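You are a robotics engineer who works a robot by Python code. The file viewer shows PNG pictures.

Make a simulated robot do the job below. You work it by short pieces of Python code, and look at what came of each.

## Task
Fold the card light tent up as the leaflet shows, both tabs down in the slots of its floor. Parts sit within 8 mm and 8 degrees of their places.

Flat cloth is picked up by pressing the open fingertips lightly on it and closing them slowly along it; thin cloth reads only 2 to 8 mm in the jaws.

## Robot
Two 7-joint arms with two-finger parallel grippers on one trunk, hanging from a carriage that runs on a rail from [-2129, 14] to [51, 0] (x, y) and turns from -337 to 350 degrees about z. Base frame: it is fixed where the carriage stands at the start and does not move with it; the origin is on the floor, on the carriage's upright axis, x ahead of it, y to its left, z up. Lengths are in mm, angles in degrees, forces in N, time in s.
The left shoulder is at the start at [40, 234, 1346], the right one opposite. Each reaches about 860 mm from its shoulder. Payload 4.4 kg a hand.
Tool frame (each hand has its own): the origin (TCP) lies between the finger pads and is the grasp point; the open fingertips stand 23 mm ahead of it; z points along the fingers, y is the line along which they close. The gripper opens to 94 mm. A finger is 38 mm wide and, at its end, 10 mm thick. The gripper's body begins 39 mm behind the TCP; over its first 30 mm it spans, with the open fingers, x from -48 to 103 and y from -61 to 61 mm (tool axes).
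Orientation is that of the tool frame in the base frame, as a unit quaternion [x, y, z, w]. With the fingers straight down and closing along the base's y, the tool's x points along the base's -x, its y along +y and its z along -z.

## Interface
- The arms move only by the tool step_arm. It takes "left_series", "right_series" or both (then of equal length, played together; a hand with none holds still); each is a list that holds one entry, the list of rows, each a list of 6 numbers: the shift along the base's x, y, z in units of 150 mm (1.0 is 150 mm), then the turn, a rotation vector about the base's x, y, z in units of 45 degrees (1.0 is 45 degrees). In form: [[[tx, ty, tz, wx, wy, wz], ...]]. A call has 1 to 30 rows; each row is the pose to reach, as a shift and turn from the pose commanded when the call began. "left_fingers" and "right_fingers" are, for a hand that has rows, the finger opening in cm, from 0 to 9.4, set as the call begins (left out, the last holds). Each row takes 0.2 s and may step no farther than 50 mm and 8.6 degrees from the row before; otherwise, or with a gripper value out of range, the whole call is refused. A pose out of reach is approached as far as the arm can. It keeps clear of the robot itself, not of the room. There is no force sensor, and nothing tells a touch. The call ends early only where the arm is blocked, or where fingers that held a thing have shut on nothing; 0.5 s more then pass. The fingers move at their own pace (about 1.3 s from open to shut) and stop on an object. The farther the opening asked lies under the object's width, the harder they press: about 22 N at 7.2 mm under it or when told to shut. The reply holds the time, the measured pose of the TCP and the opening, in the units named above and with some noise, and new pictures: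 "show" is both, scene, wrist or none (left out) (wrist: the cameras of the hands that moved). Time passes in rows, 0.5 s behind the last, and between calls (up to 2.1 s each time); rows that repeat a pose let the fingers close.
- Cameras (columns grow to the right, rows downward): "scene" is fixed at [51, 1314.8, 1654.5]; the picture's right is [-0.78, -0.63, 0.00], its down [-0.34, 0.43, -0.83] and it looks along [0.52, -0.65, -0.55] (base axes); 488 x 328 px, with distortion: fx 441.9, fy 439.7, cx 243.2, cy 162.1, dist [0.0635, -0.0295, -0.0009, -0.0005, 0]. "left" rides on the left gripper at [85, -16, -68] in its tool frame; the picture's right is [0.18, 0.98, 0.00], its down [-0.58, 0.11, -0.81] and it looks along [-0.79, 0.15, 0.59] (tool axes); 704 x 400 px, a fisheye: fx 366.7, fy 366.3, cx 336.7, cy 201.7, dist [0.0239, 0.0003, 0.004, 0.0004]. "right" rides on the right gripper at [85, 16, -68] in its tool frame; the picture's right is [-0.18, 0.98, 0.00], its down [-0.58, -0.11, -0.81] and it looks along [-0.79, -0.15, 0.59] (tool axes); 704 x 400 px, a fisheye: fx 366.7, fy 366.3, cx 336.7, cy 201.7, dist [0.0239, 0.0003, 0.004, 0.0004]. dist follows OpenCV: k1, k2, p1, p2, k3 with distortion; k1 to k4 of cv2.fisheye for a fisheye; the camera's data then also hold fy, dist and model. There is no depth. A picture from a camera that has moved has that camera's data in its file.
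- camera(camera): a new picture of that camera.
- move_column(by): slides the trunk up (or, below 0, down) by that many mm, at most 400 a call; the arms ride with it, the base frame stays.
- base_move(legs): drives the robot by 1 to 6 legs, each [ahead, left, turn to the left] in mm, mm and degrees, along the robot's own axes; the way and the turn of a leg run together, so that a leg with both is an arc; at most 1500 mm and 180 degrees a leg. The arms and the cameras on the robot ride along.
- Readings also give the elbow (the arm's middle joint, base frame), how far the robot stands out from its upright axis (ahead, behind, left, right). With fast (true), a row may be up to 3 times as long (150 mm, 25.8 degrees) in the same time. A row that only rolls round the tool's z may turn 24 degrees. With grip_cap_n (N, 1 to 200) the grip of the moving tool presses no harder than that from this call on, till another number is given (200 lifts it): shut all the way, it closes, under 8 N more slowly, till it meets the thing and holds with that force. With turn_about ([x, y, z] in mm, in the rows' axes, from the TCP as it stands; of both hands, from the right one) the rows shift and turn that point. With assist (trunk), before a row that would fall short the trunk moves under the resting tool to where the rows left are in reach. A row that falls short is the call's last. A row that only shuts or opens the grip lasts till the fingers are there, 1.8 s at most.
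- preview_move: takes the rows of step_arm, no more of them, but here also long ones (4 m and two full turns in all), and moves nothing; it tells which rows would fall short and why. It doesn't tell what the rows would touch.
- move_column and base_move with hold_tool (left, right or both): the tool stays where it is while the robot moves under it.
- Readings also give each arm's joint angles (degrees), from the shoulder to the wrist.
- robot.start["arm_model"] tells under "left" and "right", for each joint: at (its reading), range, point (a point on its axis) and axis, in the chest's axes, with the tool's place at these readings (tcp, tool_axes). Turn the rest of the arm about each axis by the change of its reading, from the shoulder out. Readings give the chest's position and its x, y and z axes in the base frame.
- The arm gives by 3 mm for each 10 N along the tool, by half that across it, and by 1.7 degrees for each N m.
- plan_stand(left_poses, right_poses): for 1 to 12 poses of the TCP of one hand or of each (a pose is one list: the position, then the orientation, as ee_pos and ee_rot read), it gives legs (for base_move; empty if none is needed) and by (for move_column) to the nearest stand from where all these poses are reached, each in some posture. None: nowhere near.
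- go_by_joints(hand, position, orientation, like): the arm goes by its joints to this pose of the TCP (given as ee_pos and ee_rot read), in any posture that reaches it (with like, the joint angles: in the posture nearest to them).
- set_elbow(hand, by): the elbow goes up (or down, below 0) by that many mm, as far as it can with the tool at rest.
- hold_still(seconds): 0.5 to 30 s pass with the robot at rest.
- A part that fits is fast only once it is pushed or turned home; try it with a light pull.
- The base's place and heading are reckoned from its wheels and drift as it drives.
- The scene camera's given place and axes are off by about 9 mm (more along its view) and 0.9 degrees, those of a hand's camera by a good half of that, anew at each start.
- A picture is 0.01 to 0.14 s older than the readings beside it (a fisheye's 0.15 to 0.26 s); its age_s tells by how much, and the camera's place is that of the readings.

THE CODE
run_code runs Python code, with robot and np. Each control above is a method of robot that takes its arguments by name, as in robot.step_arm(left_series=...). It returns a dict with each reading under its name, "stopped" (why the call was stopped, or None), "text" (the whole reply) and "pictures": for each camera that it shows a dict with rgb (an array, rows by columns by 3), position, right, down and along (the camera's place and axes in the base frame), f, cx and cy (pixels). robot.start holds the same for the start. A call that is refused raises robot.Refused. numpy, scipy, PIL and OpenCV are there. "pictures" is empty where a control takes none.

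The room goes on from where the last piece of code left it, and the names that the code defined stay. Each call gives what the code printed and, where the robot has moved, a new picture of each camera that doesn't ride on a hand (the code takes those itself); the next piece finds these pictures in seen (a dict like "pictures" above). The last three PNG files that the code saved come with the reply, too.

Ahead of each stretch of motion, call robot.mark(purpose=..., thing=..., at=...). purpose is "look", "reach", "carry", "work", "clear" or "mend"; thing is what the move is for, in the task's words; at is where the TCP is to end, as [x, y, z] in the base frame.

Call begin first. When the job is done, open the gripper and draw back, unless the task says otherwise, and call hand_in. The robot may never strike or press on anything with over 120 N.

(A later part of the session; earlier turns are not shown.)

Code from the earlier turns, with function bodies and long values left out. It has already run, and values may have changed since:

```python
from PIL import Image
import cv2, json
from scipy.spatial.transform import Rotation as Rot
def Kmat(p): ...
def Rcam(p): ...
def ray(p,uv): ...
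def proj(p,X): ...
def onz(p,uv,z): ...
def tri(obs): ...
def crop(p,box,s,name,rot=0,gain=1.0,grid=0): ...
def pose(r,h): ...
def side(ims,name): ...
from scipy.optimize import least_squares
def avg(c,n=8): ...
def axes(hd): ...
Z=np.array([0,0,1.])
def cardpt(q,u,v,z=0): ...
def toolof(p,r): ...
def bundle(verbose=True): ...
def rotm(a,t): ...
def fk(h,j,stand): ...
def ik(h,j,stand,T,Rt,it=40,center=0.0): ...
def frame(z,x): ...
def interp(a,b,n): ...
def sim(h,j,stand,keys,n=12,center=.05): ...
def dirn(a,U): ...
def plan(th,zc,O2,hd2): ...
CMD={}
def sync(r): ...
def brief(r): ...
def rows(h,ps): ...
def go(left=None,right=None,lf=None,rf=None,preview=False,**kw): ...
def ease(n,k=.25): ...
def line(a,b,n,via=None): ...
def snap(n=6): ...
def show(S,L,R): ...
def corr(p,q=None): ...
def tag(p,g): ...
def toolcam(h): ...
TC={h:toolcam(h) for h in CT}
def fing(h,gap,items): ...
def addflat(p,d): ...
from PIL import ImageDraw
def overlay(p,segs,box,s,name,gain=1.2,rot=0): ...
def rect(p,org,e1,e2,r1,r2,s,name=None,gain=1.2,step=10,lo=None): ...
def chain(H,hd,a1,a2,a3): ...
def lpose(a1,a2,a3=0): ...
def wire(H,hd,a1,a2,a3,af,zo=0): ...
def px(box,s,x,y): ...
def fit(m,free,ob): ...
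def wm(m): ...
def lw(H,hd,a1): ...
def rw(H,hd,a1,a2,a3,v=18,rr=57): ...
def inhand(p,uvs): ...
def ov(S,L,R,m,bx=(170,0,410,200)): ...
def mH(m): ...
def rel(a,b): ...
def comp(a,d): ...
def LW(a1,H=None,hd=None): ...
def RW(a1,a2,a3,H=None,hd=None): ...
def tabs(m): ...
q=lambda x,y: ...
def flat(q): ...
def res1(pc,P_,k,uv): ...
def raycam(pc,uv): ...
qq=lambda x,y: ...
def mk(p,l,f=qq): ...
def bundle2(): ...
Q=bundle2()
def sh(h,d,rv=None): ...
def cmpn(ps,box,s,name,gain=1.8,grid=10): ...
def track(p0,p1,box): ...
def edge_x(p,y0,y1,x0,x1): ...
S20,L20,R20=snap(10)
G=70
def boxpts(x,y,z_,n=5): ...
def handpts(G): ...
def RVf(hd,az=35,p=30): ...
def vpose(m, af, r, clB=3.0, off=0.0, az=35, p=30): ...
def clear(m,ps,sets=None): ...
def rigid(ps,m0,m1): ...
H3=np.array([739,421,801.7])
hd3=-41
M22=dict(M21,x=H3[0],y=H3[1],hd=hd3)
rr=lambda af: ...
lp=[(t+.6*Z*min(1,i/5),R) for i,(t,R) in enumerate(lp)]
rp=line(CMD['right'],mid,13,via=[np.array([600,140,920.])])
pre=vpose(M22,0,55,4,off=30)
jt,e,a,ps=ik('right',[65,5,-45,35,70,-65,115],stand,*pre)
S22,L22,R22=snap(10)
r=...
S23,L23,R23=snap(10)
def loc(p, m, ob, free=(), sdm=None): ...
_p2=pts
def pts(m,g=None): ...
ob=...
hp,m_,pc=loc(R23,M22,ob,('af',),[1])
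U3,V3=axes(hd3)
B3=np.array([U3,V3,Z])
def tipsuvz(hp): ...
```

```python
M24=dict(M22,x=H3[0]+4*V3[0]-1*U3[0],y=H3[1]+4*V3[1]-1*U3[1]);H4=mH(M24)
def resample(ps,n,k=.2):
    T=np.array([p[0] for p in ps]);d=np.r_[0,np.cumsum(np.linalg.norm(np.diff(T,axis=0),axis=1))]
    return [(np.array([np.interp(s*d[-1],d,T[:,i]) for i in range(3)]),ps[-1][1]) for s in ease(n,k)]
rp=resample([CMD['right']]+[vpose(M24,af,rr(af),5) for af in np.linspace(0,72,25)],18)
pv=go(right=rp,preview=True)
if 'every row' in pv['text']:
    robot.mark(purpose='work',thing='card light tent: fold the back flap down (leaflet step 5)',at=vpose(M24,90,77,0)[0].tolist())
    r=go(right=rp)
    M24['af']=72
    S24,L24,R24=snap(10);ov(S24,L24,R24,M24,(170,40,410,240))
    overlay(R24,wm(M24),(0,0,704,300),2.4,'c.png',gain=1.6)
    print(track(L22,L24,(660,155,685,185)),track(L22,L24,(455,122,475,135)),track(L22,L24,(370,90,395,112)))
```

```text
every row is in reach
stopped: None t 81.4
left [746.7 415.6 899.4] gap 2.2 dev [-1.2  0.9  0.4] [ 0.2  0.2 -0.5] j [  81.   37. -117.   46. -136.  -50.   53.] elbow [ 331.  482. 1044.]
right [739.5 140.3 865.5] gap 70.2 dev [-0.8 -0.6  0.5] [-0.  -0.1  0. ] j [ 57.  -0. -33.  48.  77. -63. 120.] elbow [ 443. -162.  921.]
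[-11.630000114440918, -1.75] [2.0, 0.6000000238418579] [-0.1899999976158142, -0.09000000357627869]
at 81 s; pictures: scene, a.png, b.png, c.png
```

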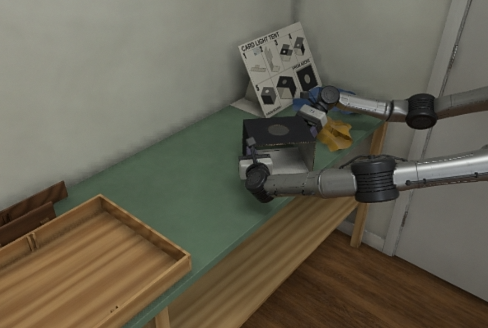

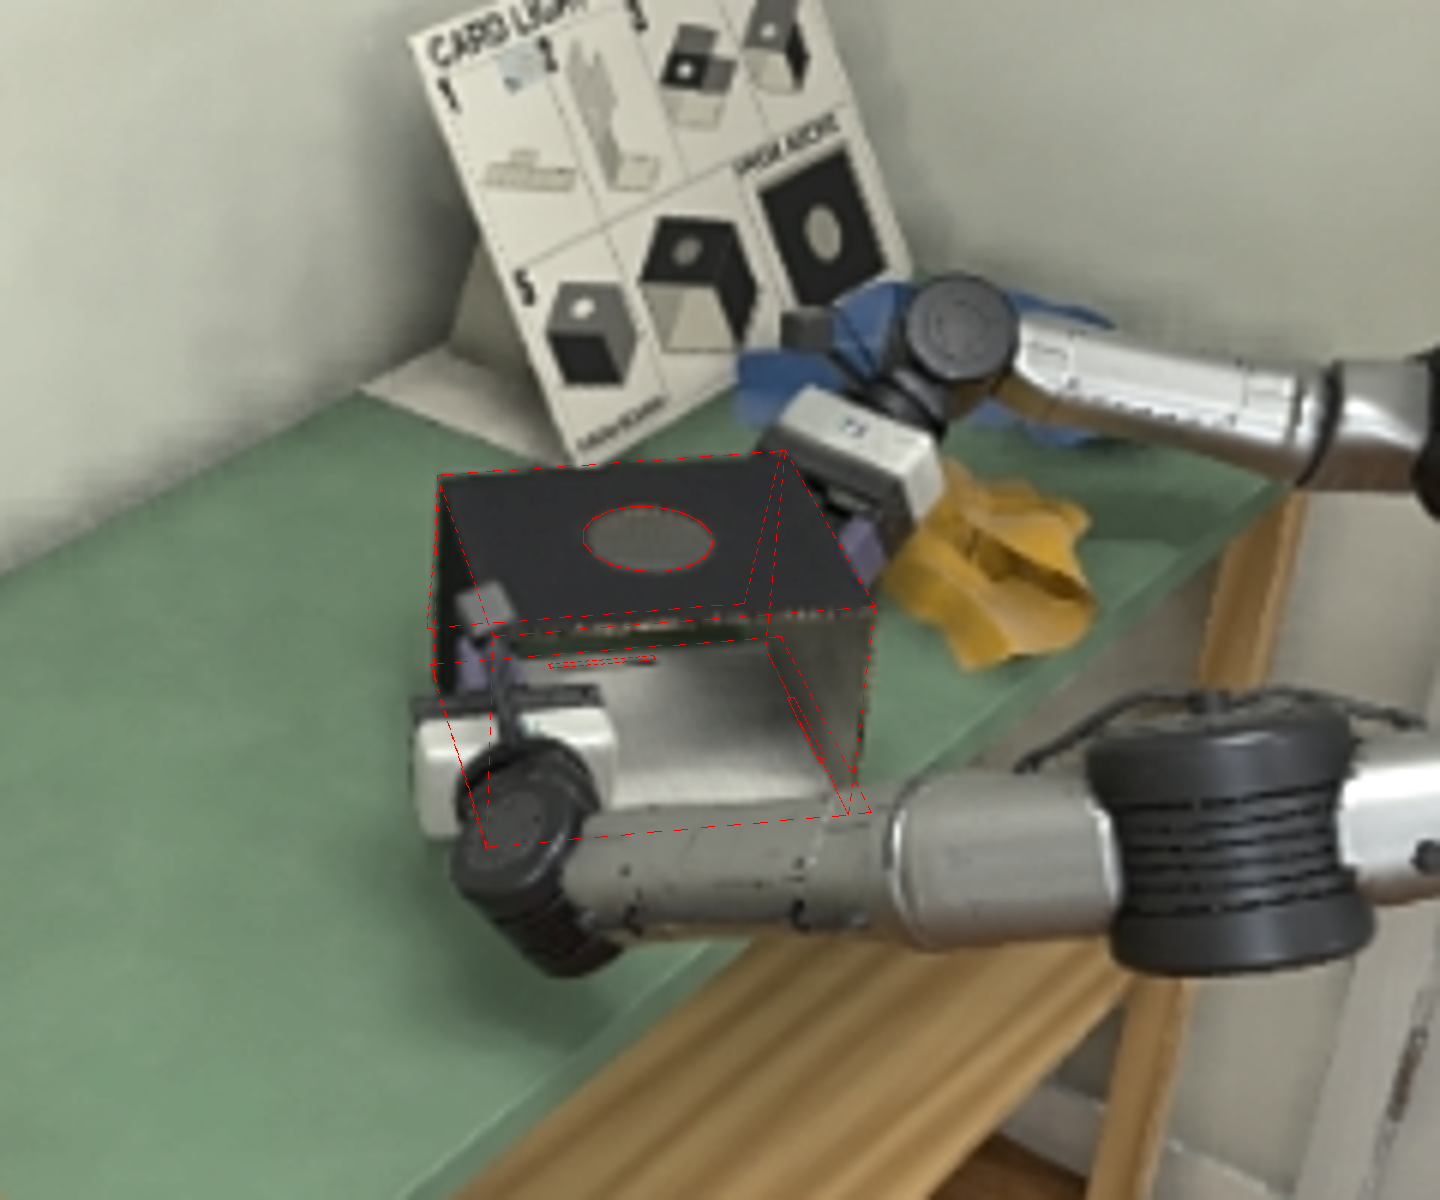

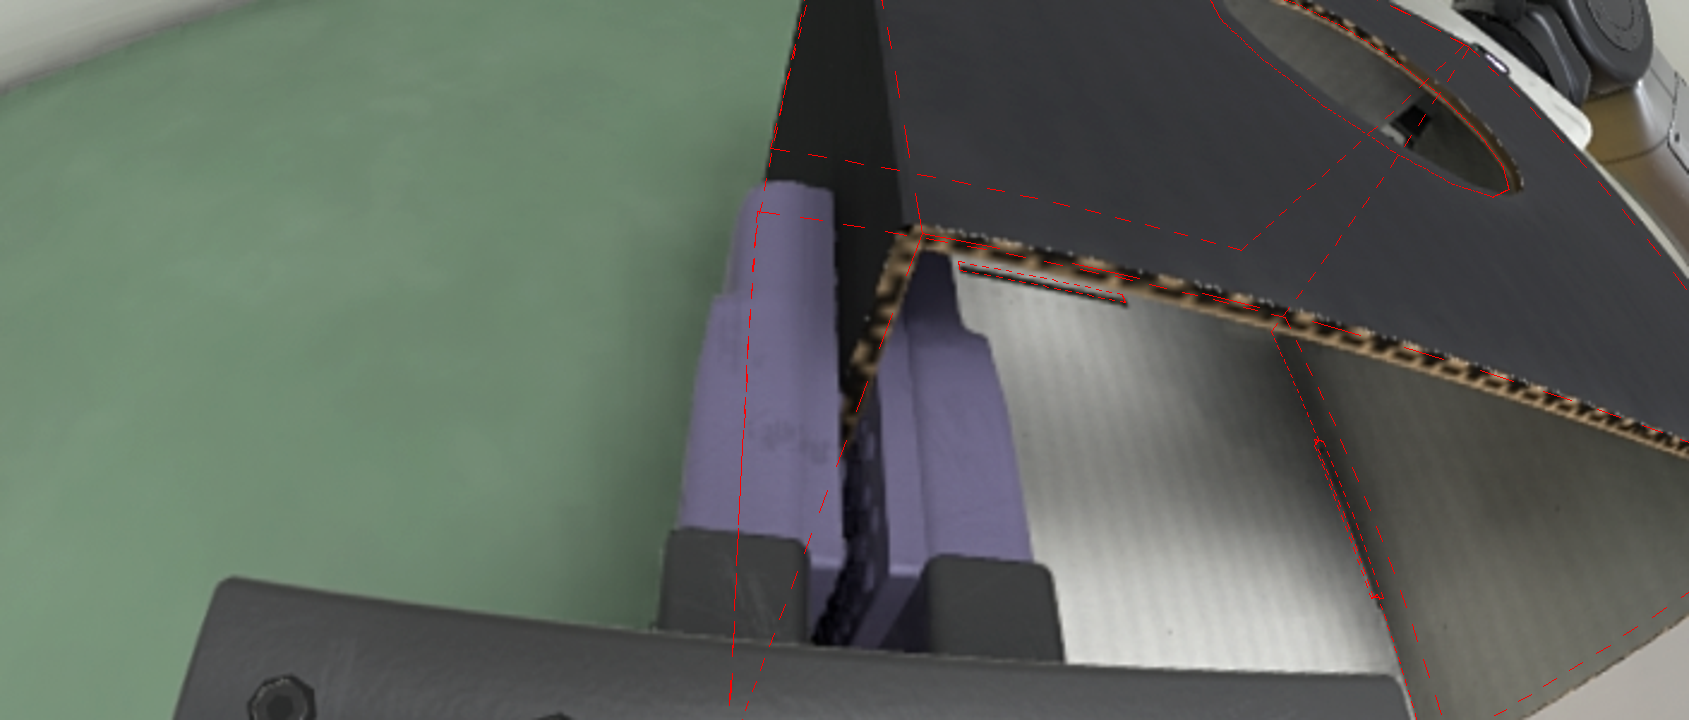

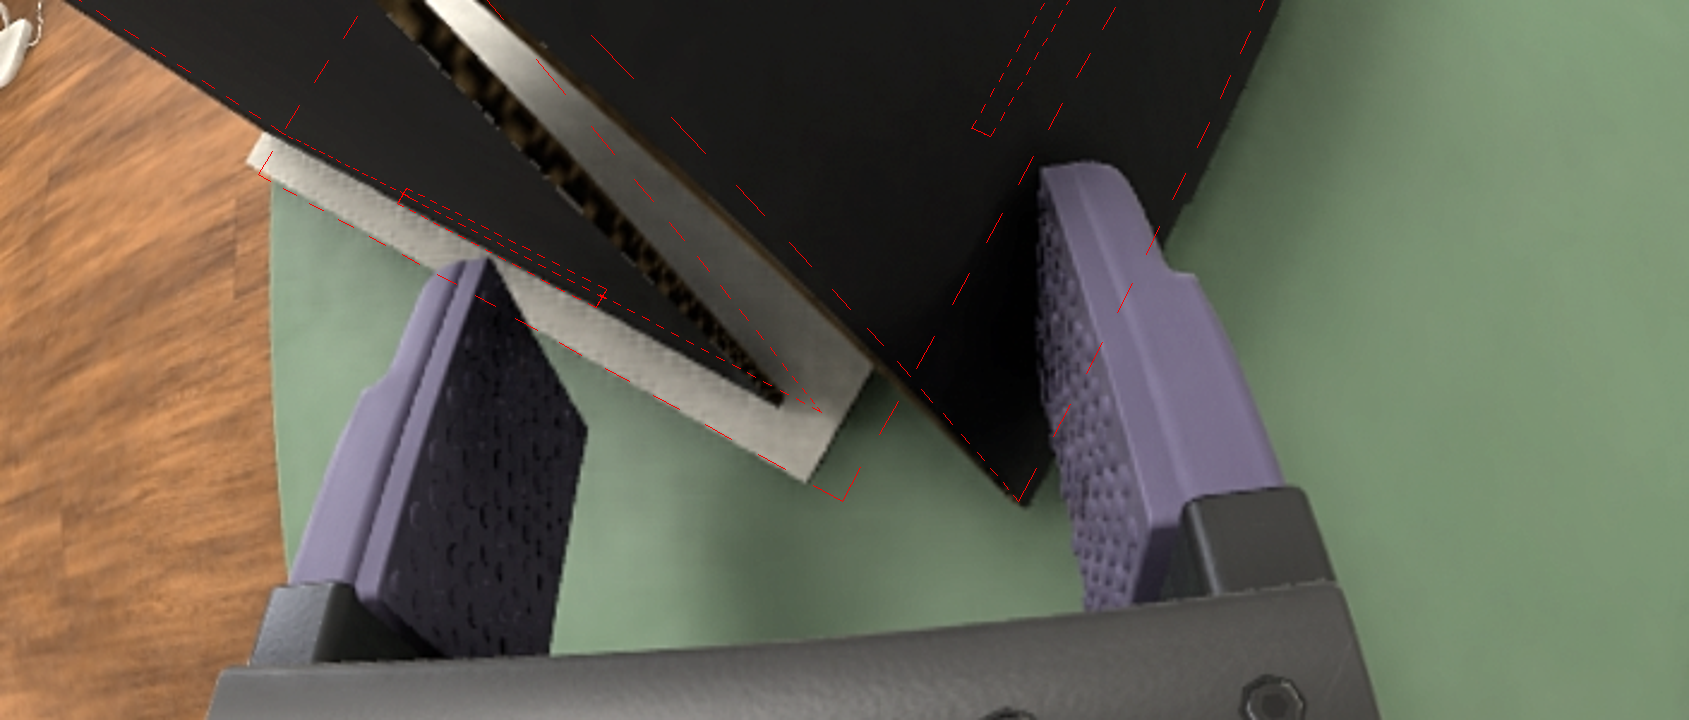

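```python
ob=[('ff',qq(246,160)),('fbk',qq(805,482)),('eb',qq(783,402)),(('h3b','eb'),qq(403,3)),(('fb0_i','fb_i'),qq(479,2)),('fb',qq(1025,506)),(('fa_o','fb_o'),qq(1165,243)),(('tB1_o','tB2_o'),qq(1287,3)),(('fbk','fb1'),qq(873,371)),(('h3f_o','ef_o'),qq(65,2)),(('h3f_o','ef_o'),qq(262,131)),(('ef_o','eb_o'),qq(700,366))]
hp,m_,pc=loc(R24,M24,ob,('af',),[5])
def tipsuvz(hp): return [B3@(hp[0]+hp[1]@[19,s*G/2,23]-H4) for s in(1,-1)]
def gaps(hp,m):
    P_=pts(m);nf=(P_['fb_o']-P_['fb'])/1.5;n2=(P_['eb_o']-P_['eb'])/1.5
    print('A off flap %.1f, B off wall %.1f'%(nf@(hp[0]+hp[1]@[19,G/2,23]-P_['fb_o']),n2@(hp[0]+hp[1]@[19,-G/2,23]-P_['eb_o'])),'tips',tipsuvz(hp))
gaps(hp,m_);print(tipsuvz(CMD['right']));tabs(m_)
cmpn([L20,L23,L24],(520,130,605,290),7,'a.png')
crop(R24,(90,0,560,230),3.6,'b.png',gain=2.2,grid=20)
```

```text
hand offset uvz [ 2.1  6.9 -0.5] rot [-0.1 -0.1  0.4] {'af': 67.93} res [-1.2, 2.4, -0.1, 2.6, 0.0, -2.3, 0.7, -0.8, -1.1, 0.4, 1.5, -0.7, 0.3, 0.6, 1.2, 2.3]
A off flap 0.5, B off wall 4.3 tips [array([-164.2,  198.3,   68.9]), array([-204.8,  141.2,   68.6])]
[array([-165.3,  192.5,   68.3]), array([-205.5,  135.2,   68.3])]
tab E - slot [ 0.6 -0.1 -1.8] tab B - slot [ 0.1 50.4  8.2]
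at 81 s; pictures: a.png, b.png
```

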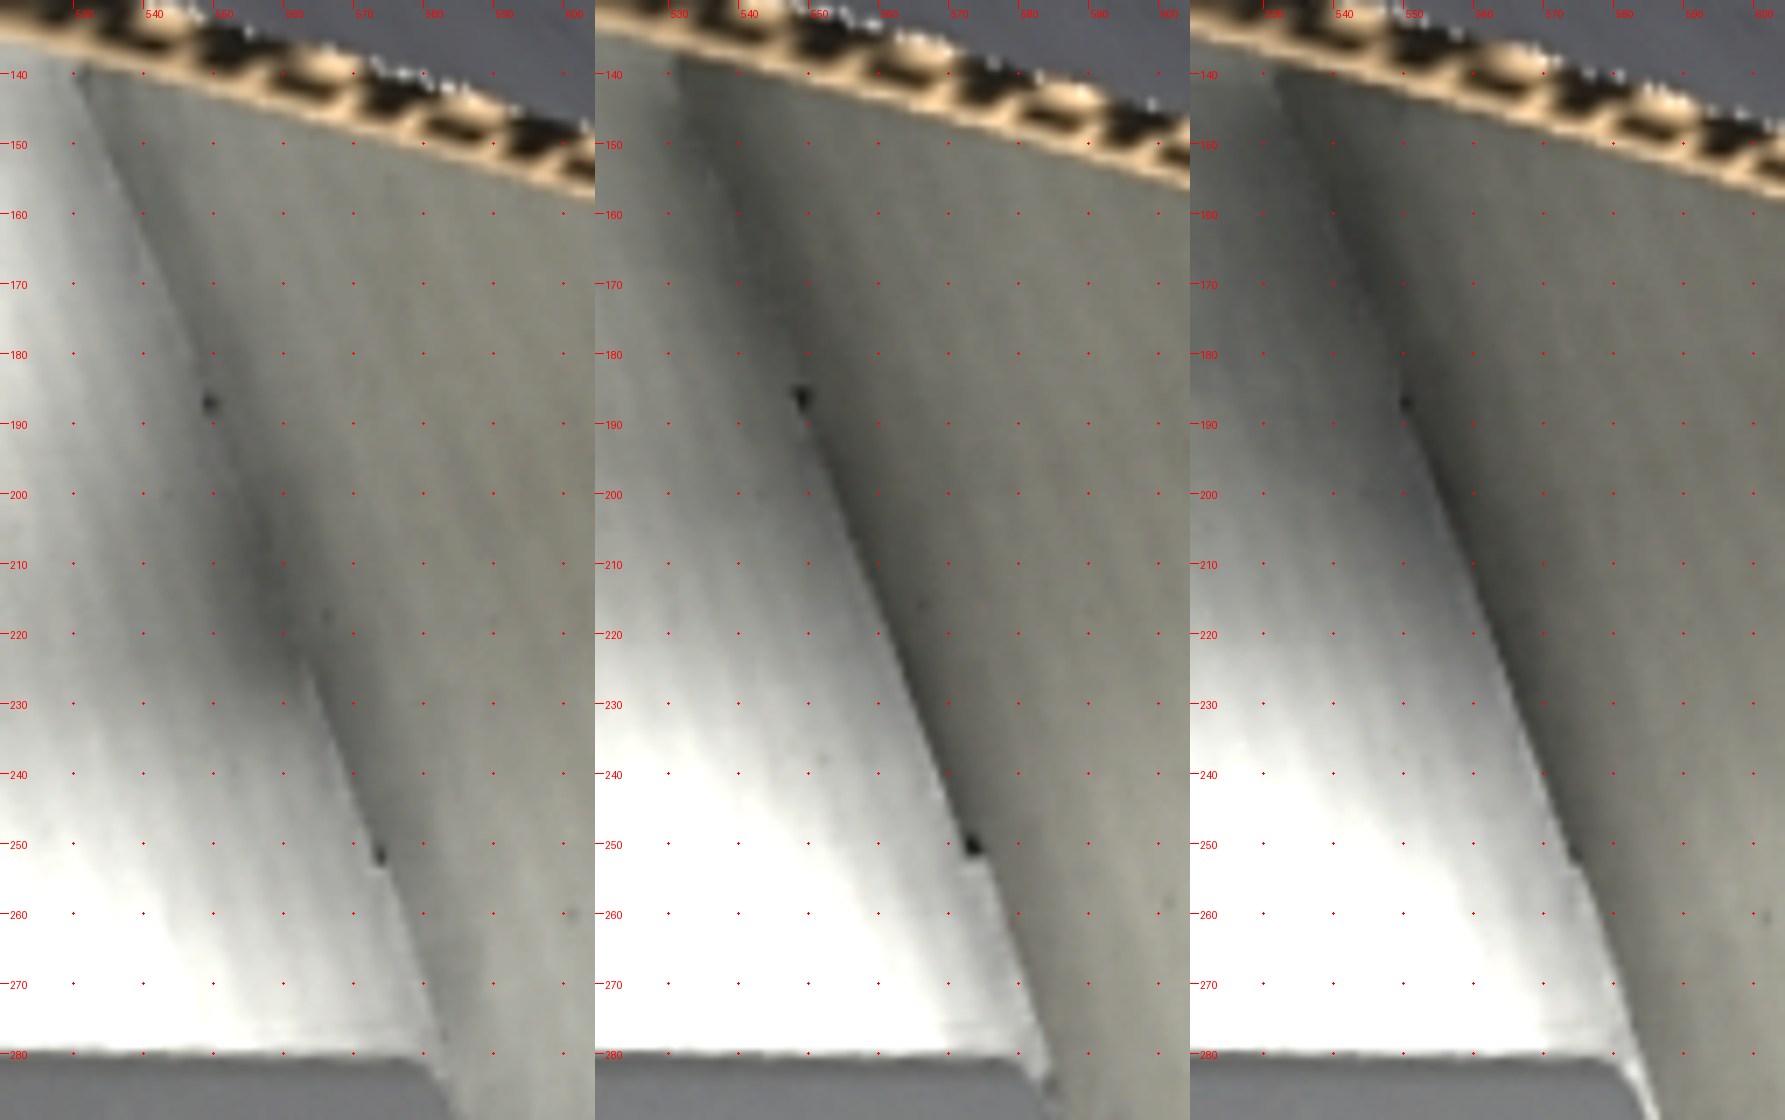

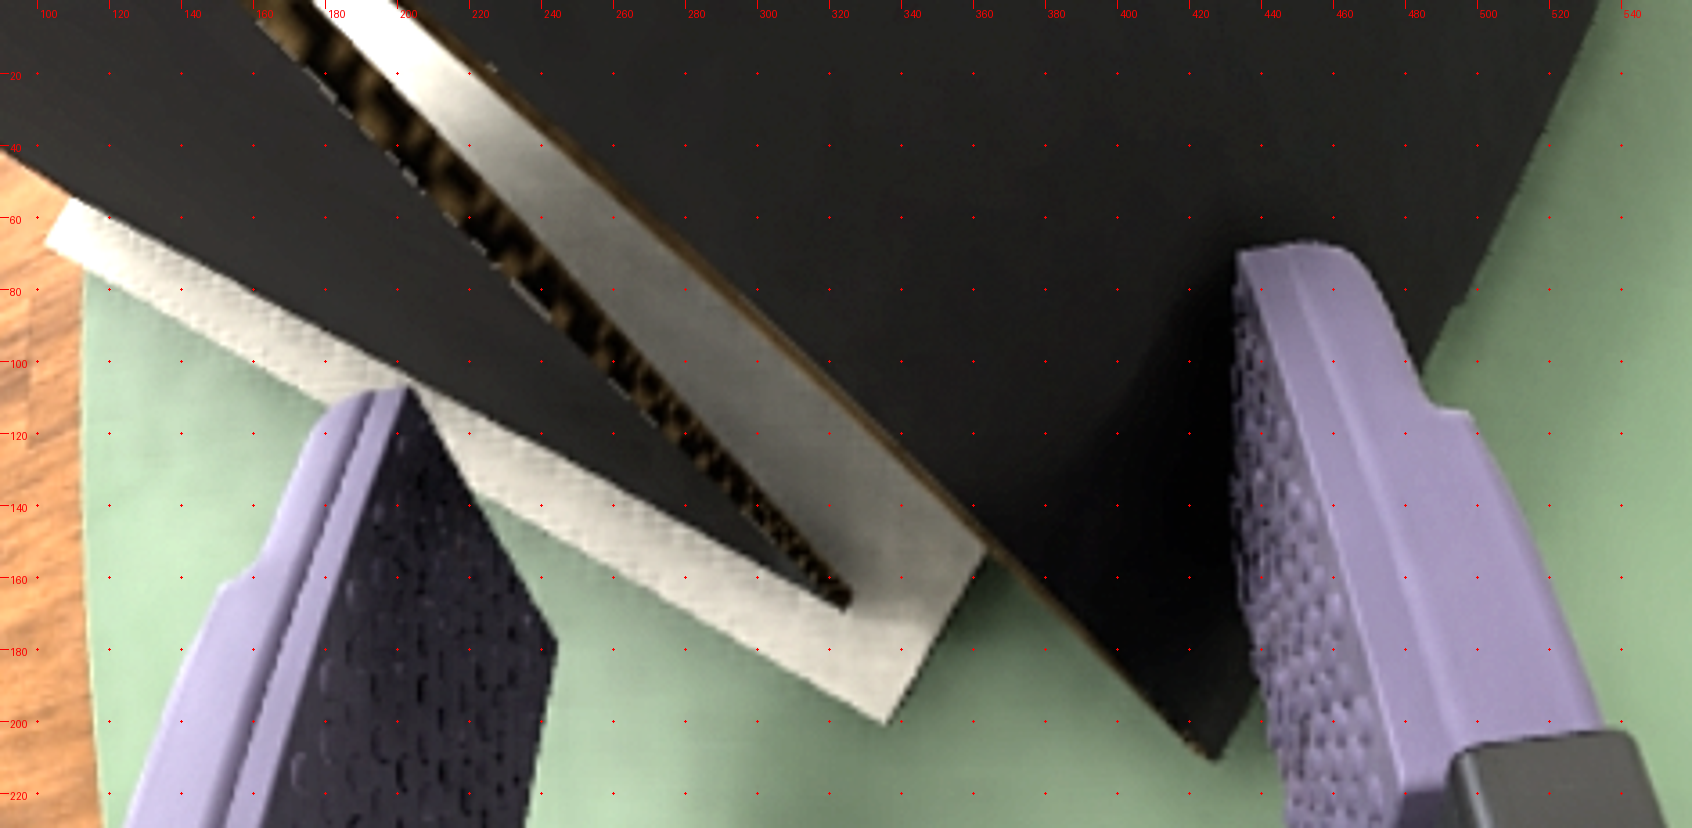

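```python
Q.update(W=200,su=200,FL=212.2,sbu=100,D=170,sv=170,FD=182.2,H1=135,H2=133,sev=85,sl=64,fin=3)
hp,m_,pc=loc(R24,dict(M24,a3=89.7),ob,('af','a3'),[5,.3]);gaps(hp,m_)
tA=tipsuvz(hp)[0]
d=np.array([3.0,180.3-tA[1],60-tA[2]]);print(d)
r=go(right=line(CMD['right'],sh('right',d@B3),7))
S25,L25,R25=snap(10)
def look(L,R):
    crop(L,(370,85,620,285),6,'a.png',gain=1.8,grid=10)
    crop(R,(90,0,560,230),3.6,'b.png',gain=2.2,grid=20)
look(L25,R25)
```

```text
hand offset uvz [ 1.1  7.7 -0.7] rot [ 0.  -0.1  0.5] {'af': 68.14, 'a3': 89.52} res [-0.2, 0.4, 1.1, 0.1, -0.4, -0.0, 0.0, 0.0, -0.9, -0.2, 1.5, -0.6, 0.5, 0.1, 0.2, 0.2]
A off flap 0.7, B off wall 3.9 tips [array([-165.3,  199. ,   68.6]), array([-205.9,  142. ,   68.5])]
[  3.  -18.7  -8.6]
stopped: None t 83.3
left [746.5 415.7 899.3] gap 2.2 dev [-1.4  1.   0.3] [ 0.3  0.1 -0.5] j [  81.   37. -117.   46. -136.  -50.   53.] elbow [ 336.  478. 1043.]
right [728.7 153.7 857.2] gap 70.3 dev [ 0.6 -1.8  0.8] [ 0.1 -0.1  0. ] j [ 55.  -1. -34.  50.  76. -62. 121.] elbow [ 434. -156.  913.]
at 83 s; pictures: scene, a.png, b.png
```

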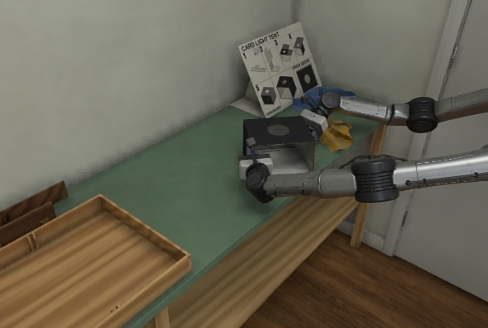

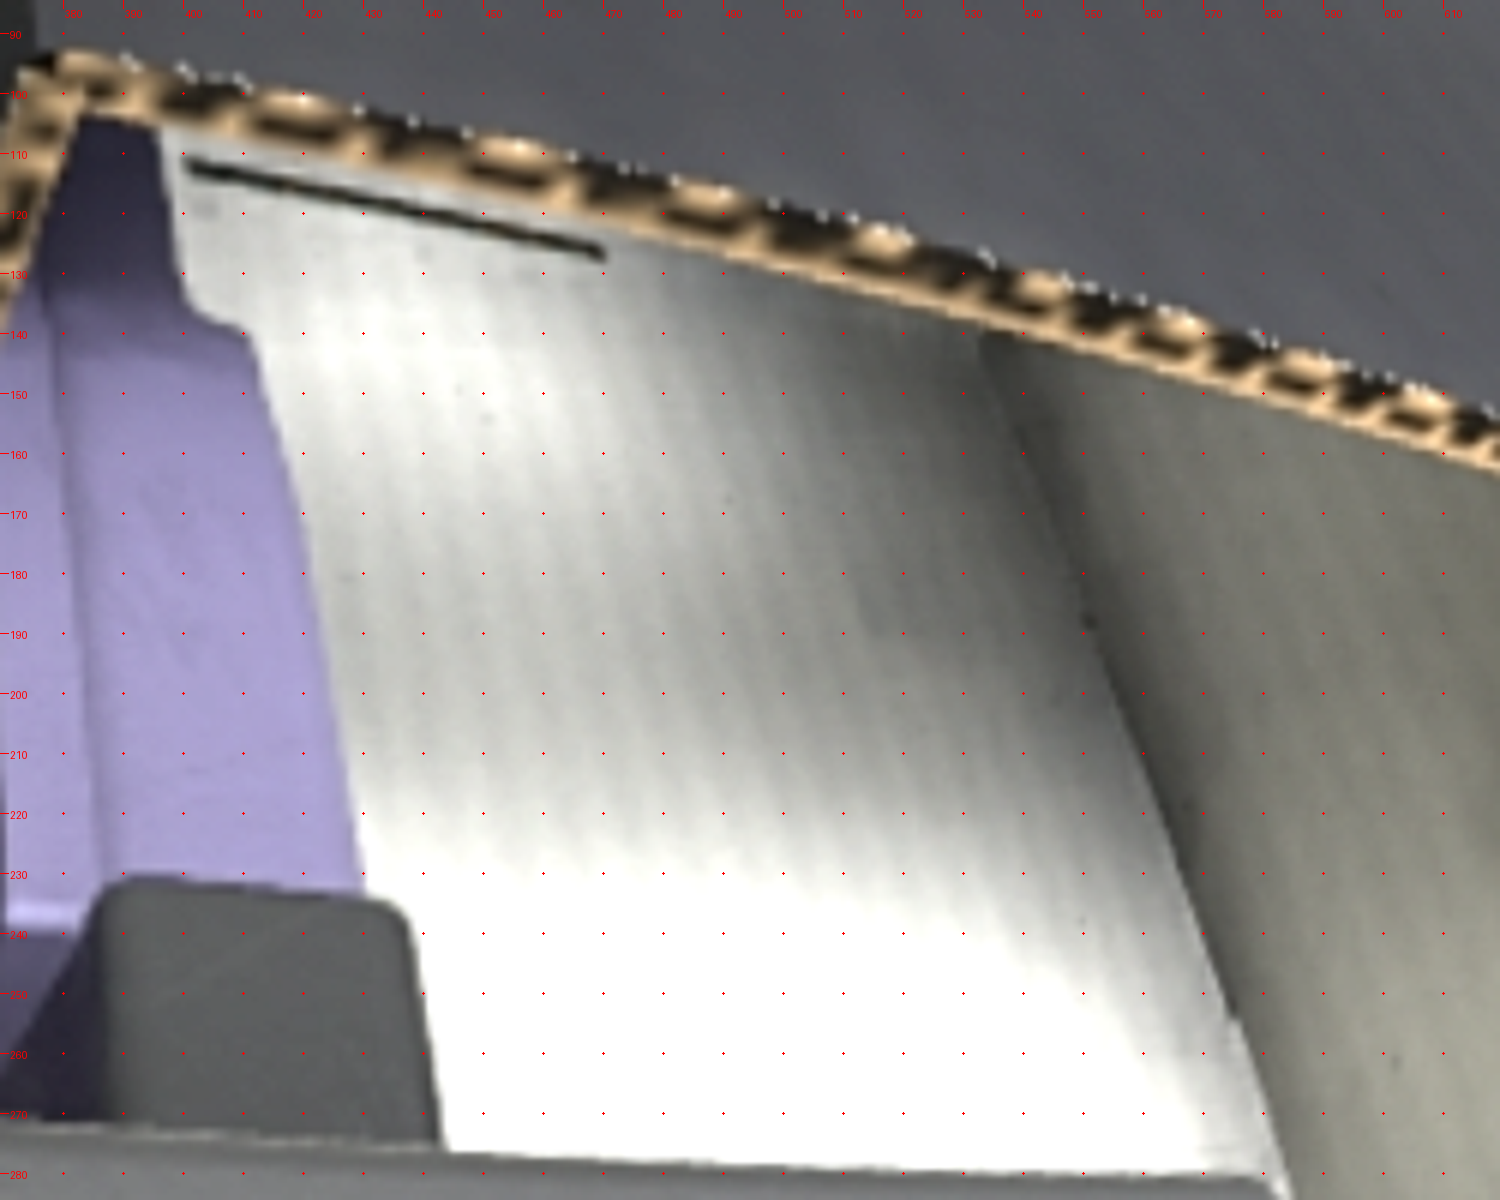

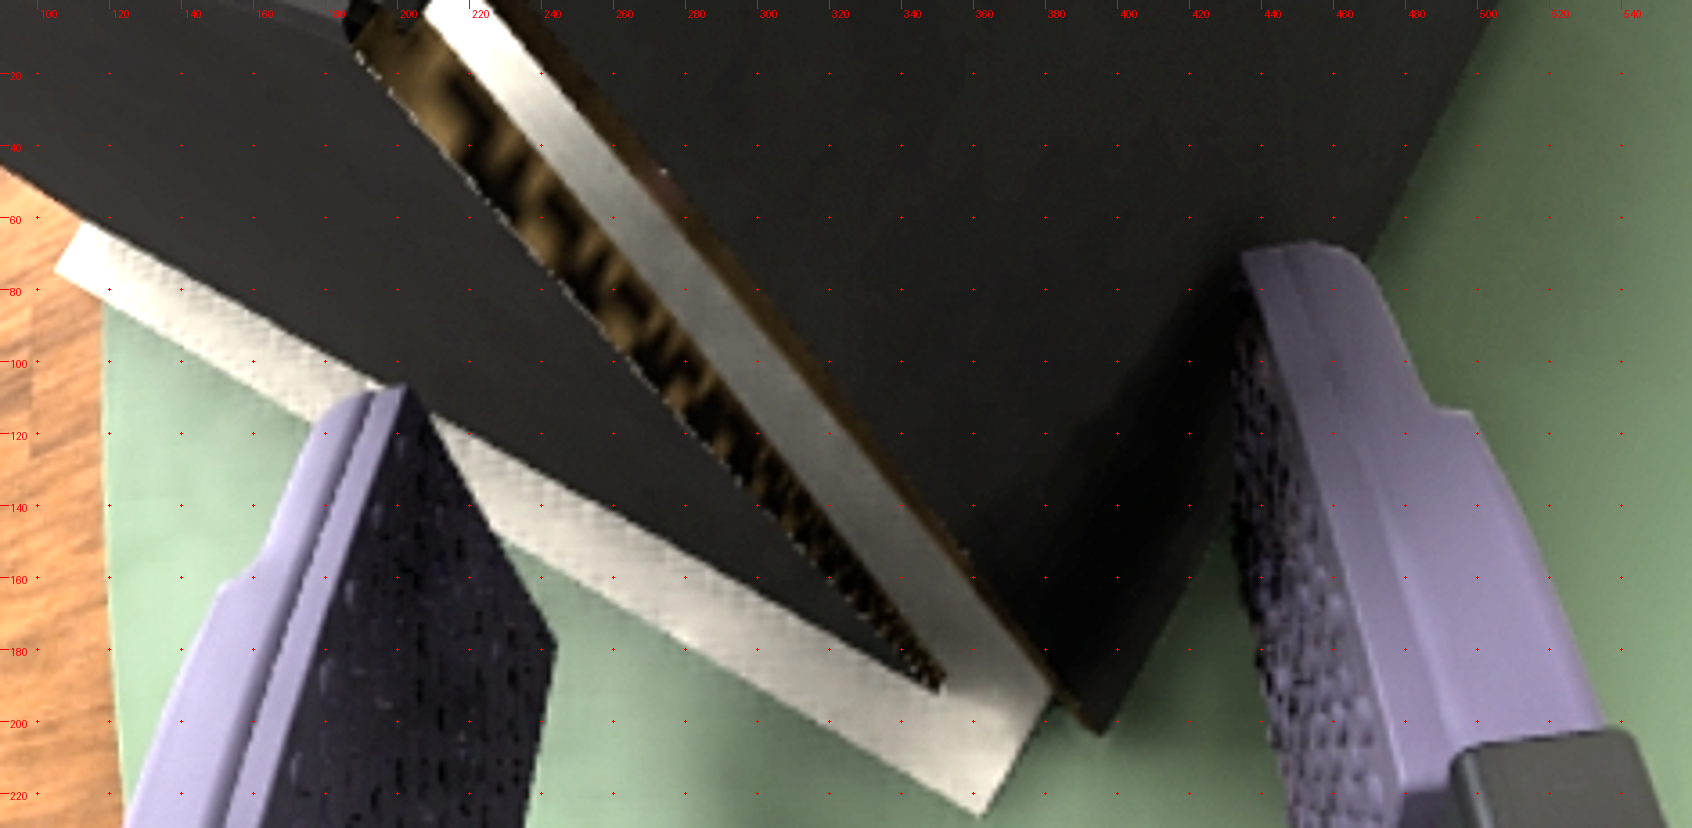

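```python
def find_edges(p,pc,m,specs,w=7):
    P_=pts(m);im=p['rgb'].astype(np.float32);out=[]
    for k,ss,ch,pol in specs:
        A,B=P_[k[0]],P_[k[1]];g=im@np.float32(ch)
        for s in ss:
            c,c2=proj(pc,[A+(B-A)*s,A+(B-A)*(s+.01)]);t=(c2-c)/np.linalg.norm(c2-c);n=np.array([-t[1],t[0]])
            if not(8<c[0]<695 and 8<c[1]<270): continue
            o=np.arange(-w,w+.01,.25);X=c+o[:,None,None]*n+np.arange(-3,4)[None,:,None]*t
            pr=cv2.remap(g,X[...,0].astype(np.float32),X[...,1].astype(np.float32),cv2.INTER_LINEAR).mean(1)
            d=np.convolve(np.diff(pr),np.ones(5)/5,'same')*np.sign(n@np.array(pol));i=d.argmax()
            if d[i]<1 or i<4 or i>len(d)-5: continue
            ww=np.clip(d[i-4:i+5],0,None);out.append((k,tuple(np.round(c+n*((o[i-4:i+5]+.125)@ww/ww.sum()),2))))
    return out
RC=(1,0,0);GC=(.3,.6,.1)
SPEC=[(('fbk','ff'),[.03,.08,.14,.2,.27,.65,.75,.85],RC,(0,-1)),(('fbk','fb1'),[.012,.025,.04,.055],RC,(-1,0)),(('ff','h1t'),[.022],(0,0,1),(1,0)),
(('eb_o','ef_o'),[.03,.08,.14,.2,.26,.72,.82,.92],GC,(0,1)),(('h3f_o','ef_o'),[.35,.5,.65,.8],GC,(0,1)),(('h3b_i','eb_i'),[.05,.12,.25,.4,.6,.85],GC,(1,0)),(('fb0_i','fb_i'),[.05,.12,.25,.4,.6,.75],GC,(-1,0)),(('fb_o','fa_o'),[.02,.05,.08,.11],GC,(1,0))]
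def measure(p,m,seed,spec=SPEC,free=('af','a3','a0','a2'),sdm=(5,3,3,3),name='c.png'):
    import io,contextlib
    with contextlib.redirect_stdout(io.StringIO()):
        hp,m1,pc=loc(p,m,seed,free,list(sdm))
        for w in(6,4):
            ob=find_edges(p,pc,m1,spec,w);hp,m1,pc=loc(p,m,ob,free,list(sdm))
    P_=pts(m1);res=np.array([res1(pc,P_,k,uv)[0] for k,uv in ob]);print(len(ob),'edges rms %.2f max %.2f'%(res.std(),np.abs(res).max()),{k:round(float(m1[k]),2) for k in free});gaps(hp,m1);tabs(m1)
    def onpl(k,uv):
        d=ray(pc,uv)[0];t=(P_[k[0]][2]-pc['position'][2])/d[2];return B3@(pc['position']+t*d-H4)
    E={}
    for k,uv in ob: E.setdefault(k,[]).append(onpl(k,uv))
    def mean(k,i,n): return np.mean(np.array(E[k])[:n,i]) if k in E else np.nan
    print('wall foot inside floor edge %.2f; flap foot inside floor edge %.2f'%(mean(('eb_o','ef_o'),0,5)-mean(('fbk','ff'),0,5),mean(('fbk','fb1'),1,4)-mean(('fb_o','fa_o'),1,4)),'cam',B3@(pc['position']-H4))
    box=(20,0,520,250);s=3.4;crop(p,box,s,name,gain=2.2);im=Image.open(name);d=ImageDraw.Draw(im)
    for k,uv in ob: x,y=(np.array(uv)-box[:2]+.5)*s;d.ellipse([x-2,y-2,x+2,y+2],fill='red')
    im.save(name);return hp,m1,pc,ob
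qb=lambda x,y:px((90,0),3.6,x,y)
seed=[('ff',qb(54,271)),('fbk',qb(981,817)),('eb',qb(943,688)),('h3b_o',qb(348,44)),(('fb0_i','fb_i'),qb(493,2)),('fb',qb(1100,736)),(('tB1_o','tB2_o'),qb(1504,3)),(('h3f_o','ef_o'),qb(2,166))]
M25=dict(M24,af=82,a3=89.6)
hp25,m25,pc25,ob25=measure(R25,M25,seed,sdm=(5,3,.01,.01))
```

```text
37 edges rms 0.28 max 1.13 {'af': 81.95, 'a3': 89.61, 'a0': 0.0, 'a2': 90.0}
A off flap -0.1, B off wall 0.4 tips [array([-161.5,  182.3,   58.3]), array([-202.4,  125.5,   58.7])]
tab E - slot [-0.9  0.  -2.5] tab B - slot [-0.  19.  -1.2]
wall foot inside floor edge 9.86; flap foot inside floor edge -7.88 cam [-210.1  197.8  156.4]
at 83 s; pictures: c.png
```

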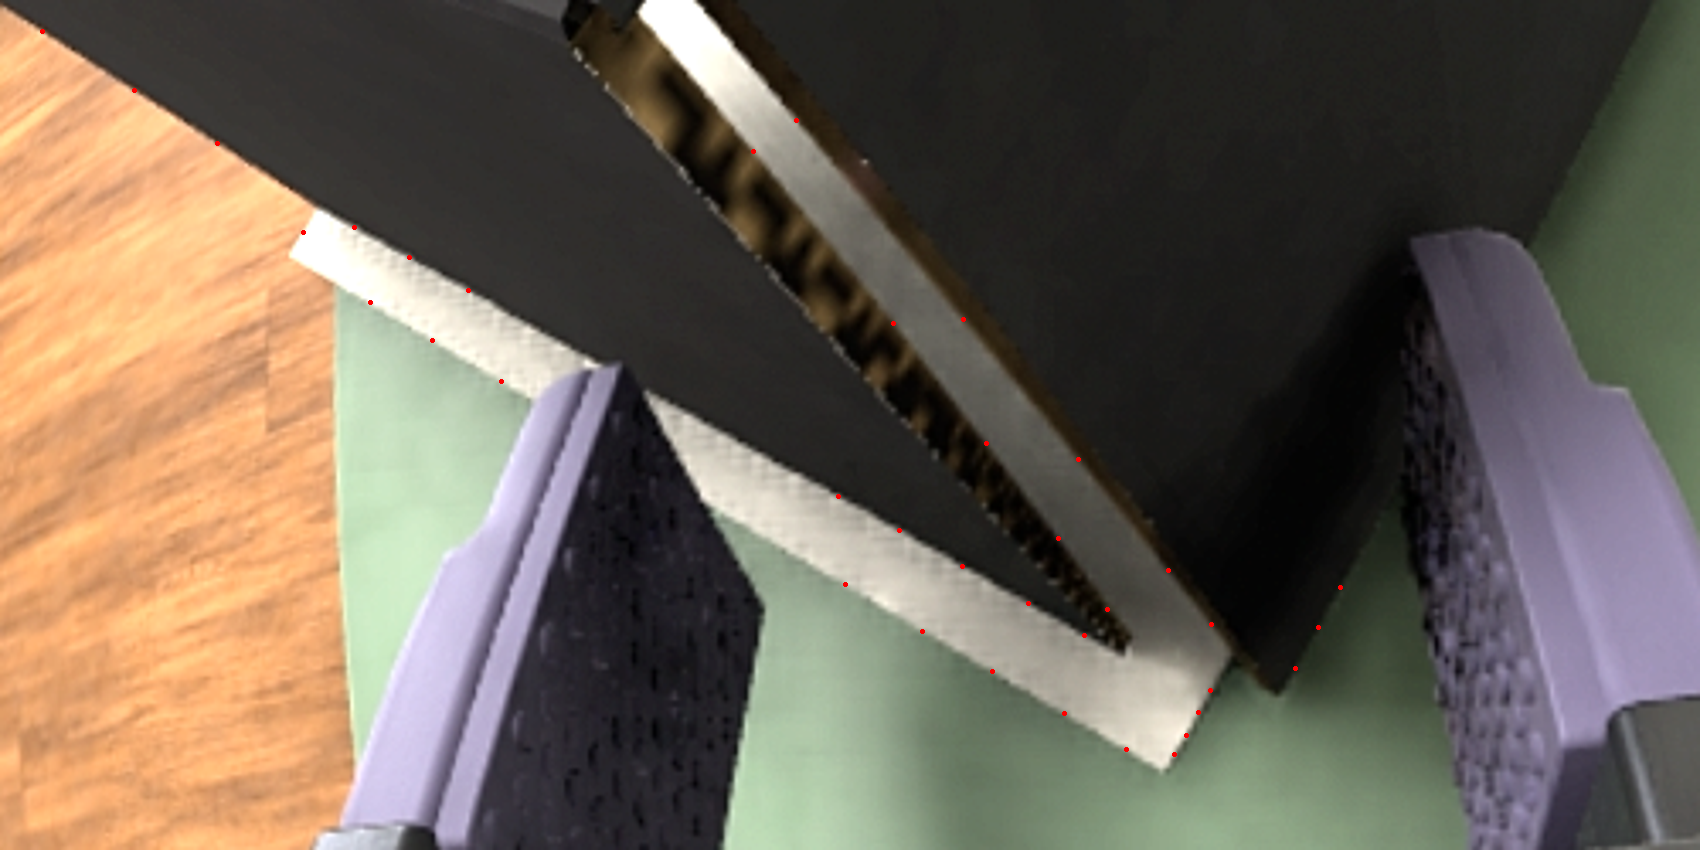

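```python
robot.mark(purpose='work',thing='card light tent: lift the walls so the back tab clears the floor edge',at=(CMD['right'][0]+8*Z).tolist())
r=go(right=line(CMD['right'],sh('right',np.array([.8,-2,0])@B3),2))
def col(dz):
    r=robot.move_column(by=dz)
    for h in CMD: CMD[h]=(CMD[h][0]+dz*Z,CMD[h][1])
    brief(r);return r
col(8)
S26,L26,R26=snap(10);look(L26,R26)
```

```text
stopped: None t 84.2
left [746.6 415.7 899.3] gap 2.2 dev [-1.3  1.   0.3] [ 0.2  0.2 -0.6] j [  81.   37. -117.   46. -136.  -50.   53.] elbow [ 334.  485. 1044.]
right [728.8 155.9 856.2] gap 70.2 dev [ 1.7 -1.5 -0.2] [ 0.1 -0.2 -0. ] j [ 55.  -1. -34.  50.  75. -62. 121.] elbow [ 439. -159.  914.]
stopped: None t 85.0
left [746.9 414.9 906.3] gap 2.2 dev [-1.   0.2 -0.7] [ 0.1  0.3 -0.5] j [  81.   37. -116.   46. -136.  -50.   54.] elbow [ 330.  484. 1051.]
right [727.2 155.9 864.8] gap 70.2 dev [ 0.1 -1.5  0.4] [ 0.1 -0.   0.1] j [ 56.  -1. -35.  50.  77. -61. 121.] elbow [ 435. -159.  924.]
at 85 s; pictures: scene, a.png, b.png
```

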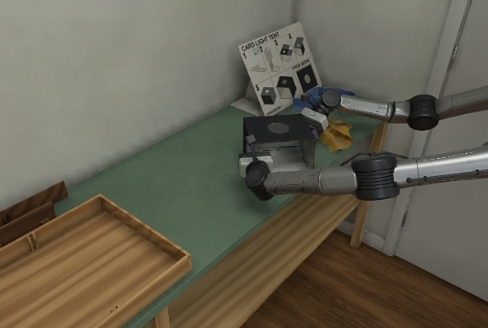

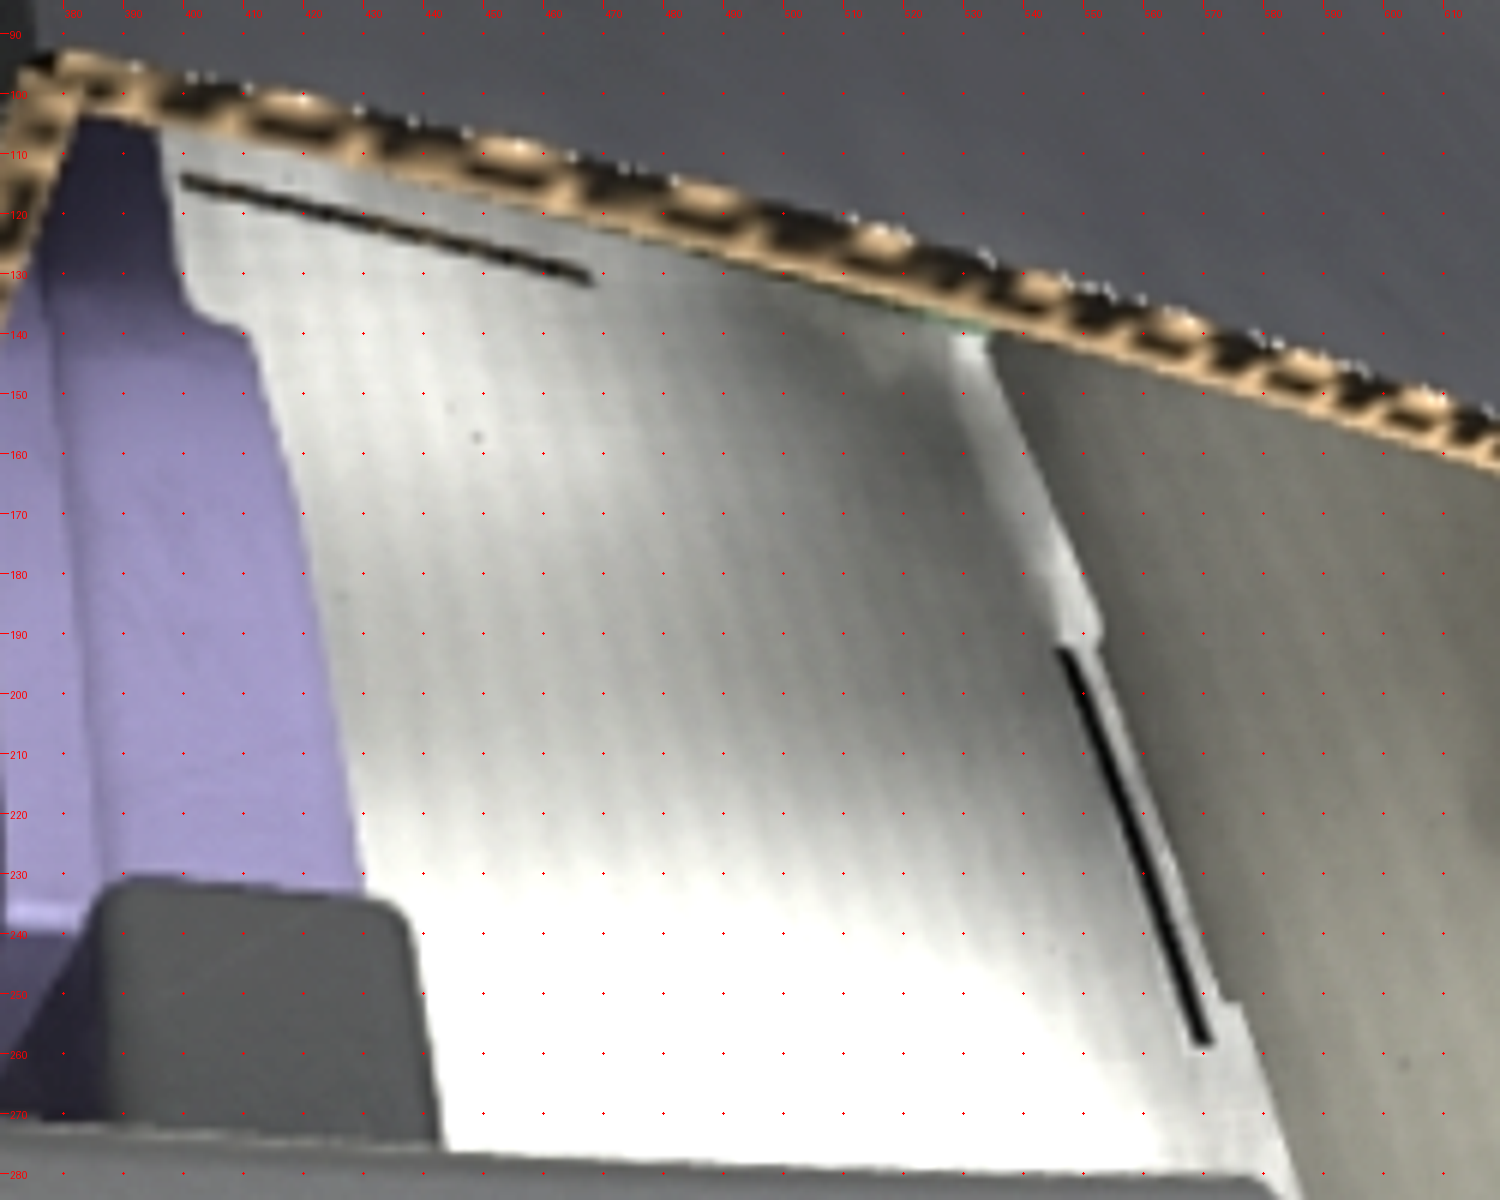

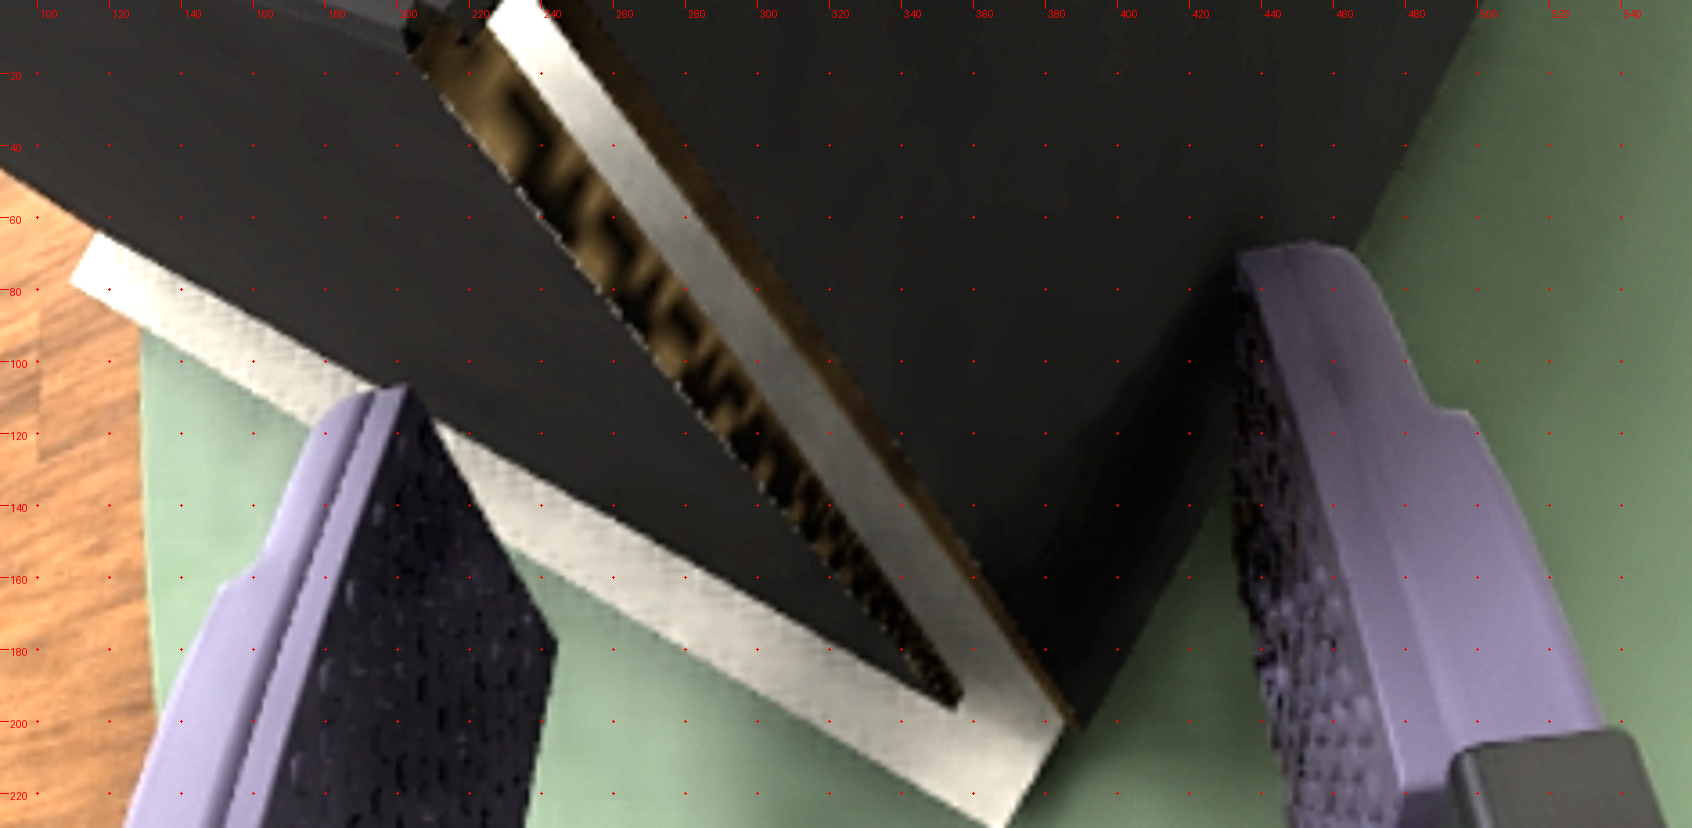

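```python
seed=[('ff',qb(69,283)),('fbk',qb(999,833)),('eb',qb(961,703)),('h3b_o',qb(407,56)),(('fb0_i','fb_i'),qb(538,2)),('fb',qb(1080,730)),(('tB1_o','tB2_o'),qb(1485,3)),(('h3f_o','ef_o'),qb(2,171))]
M26=dict(M24,af=83.5,a3=89.8,z=M24['z']+7.5,a0=2.0)
hp26,m26,pc26,ob26=measure(R26,M26,seed,sdm=(5,3,.5,.3))
def ltrack(L,ref=None):
    ref=ref or L25
    print('roof',track(ref,L,(560,130,600,152)),'h2',track(ref,L,(370,90,392,112)),'floor speck',track(ref,L,(445,150,456,159)))
ltrack(L26)
```

```text
37 edges rms 0.20 max 0.82 {'af': 84.09, 'a3': 89.48, 'a0': 1.95, 'a2': 90.1}
A off flap -0.9, B off wall -0.3 tips [array([-160.8,  178.8,   62.7]), array([-201.8,  122. ,   62.5])]
tab E - slot [-1.1 -0.   4. ] tab B - slot [ 0.2 14.   1.5]
wall foot inside floor edge 9.57; flap foot inside floor edge -3.01 cam [-209.6  193.4  160.8]
roof [-0.03999999910593033, -0.029999999329447746] h2 [-0.18000000715255737, 0.05000000074505806] floor speck [-9.229999542236328, 8.0]
at 85 s; pictures: c.png
```

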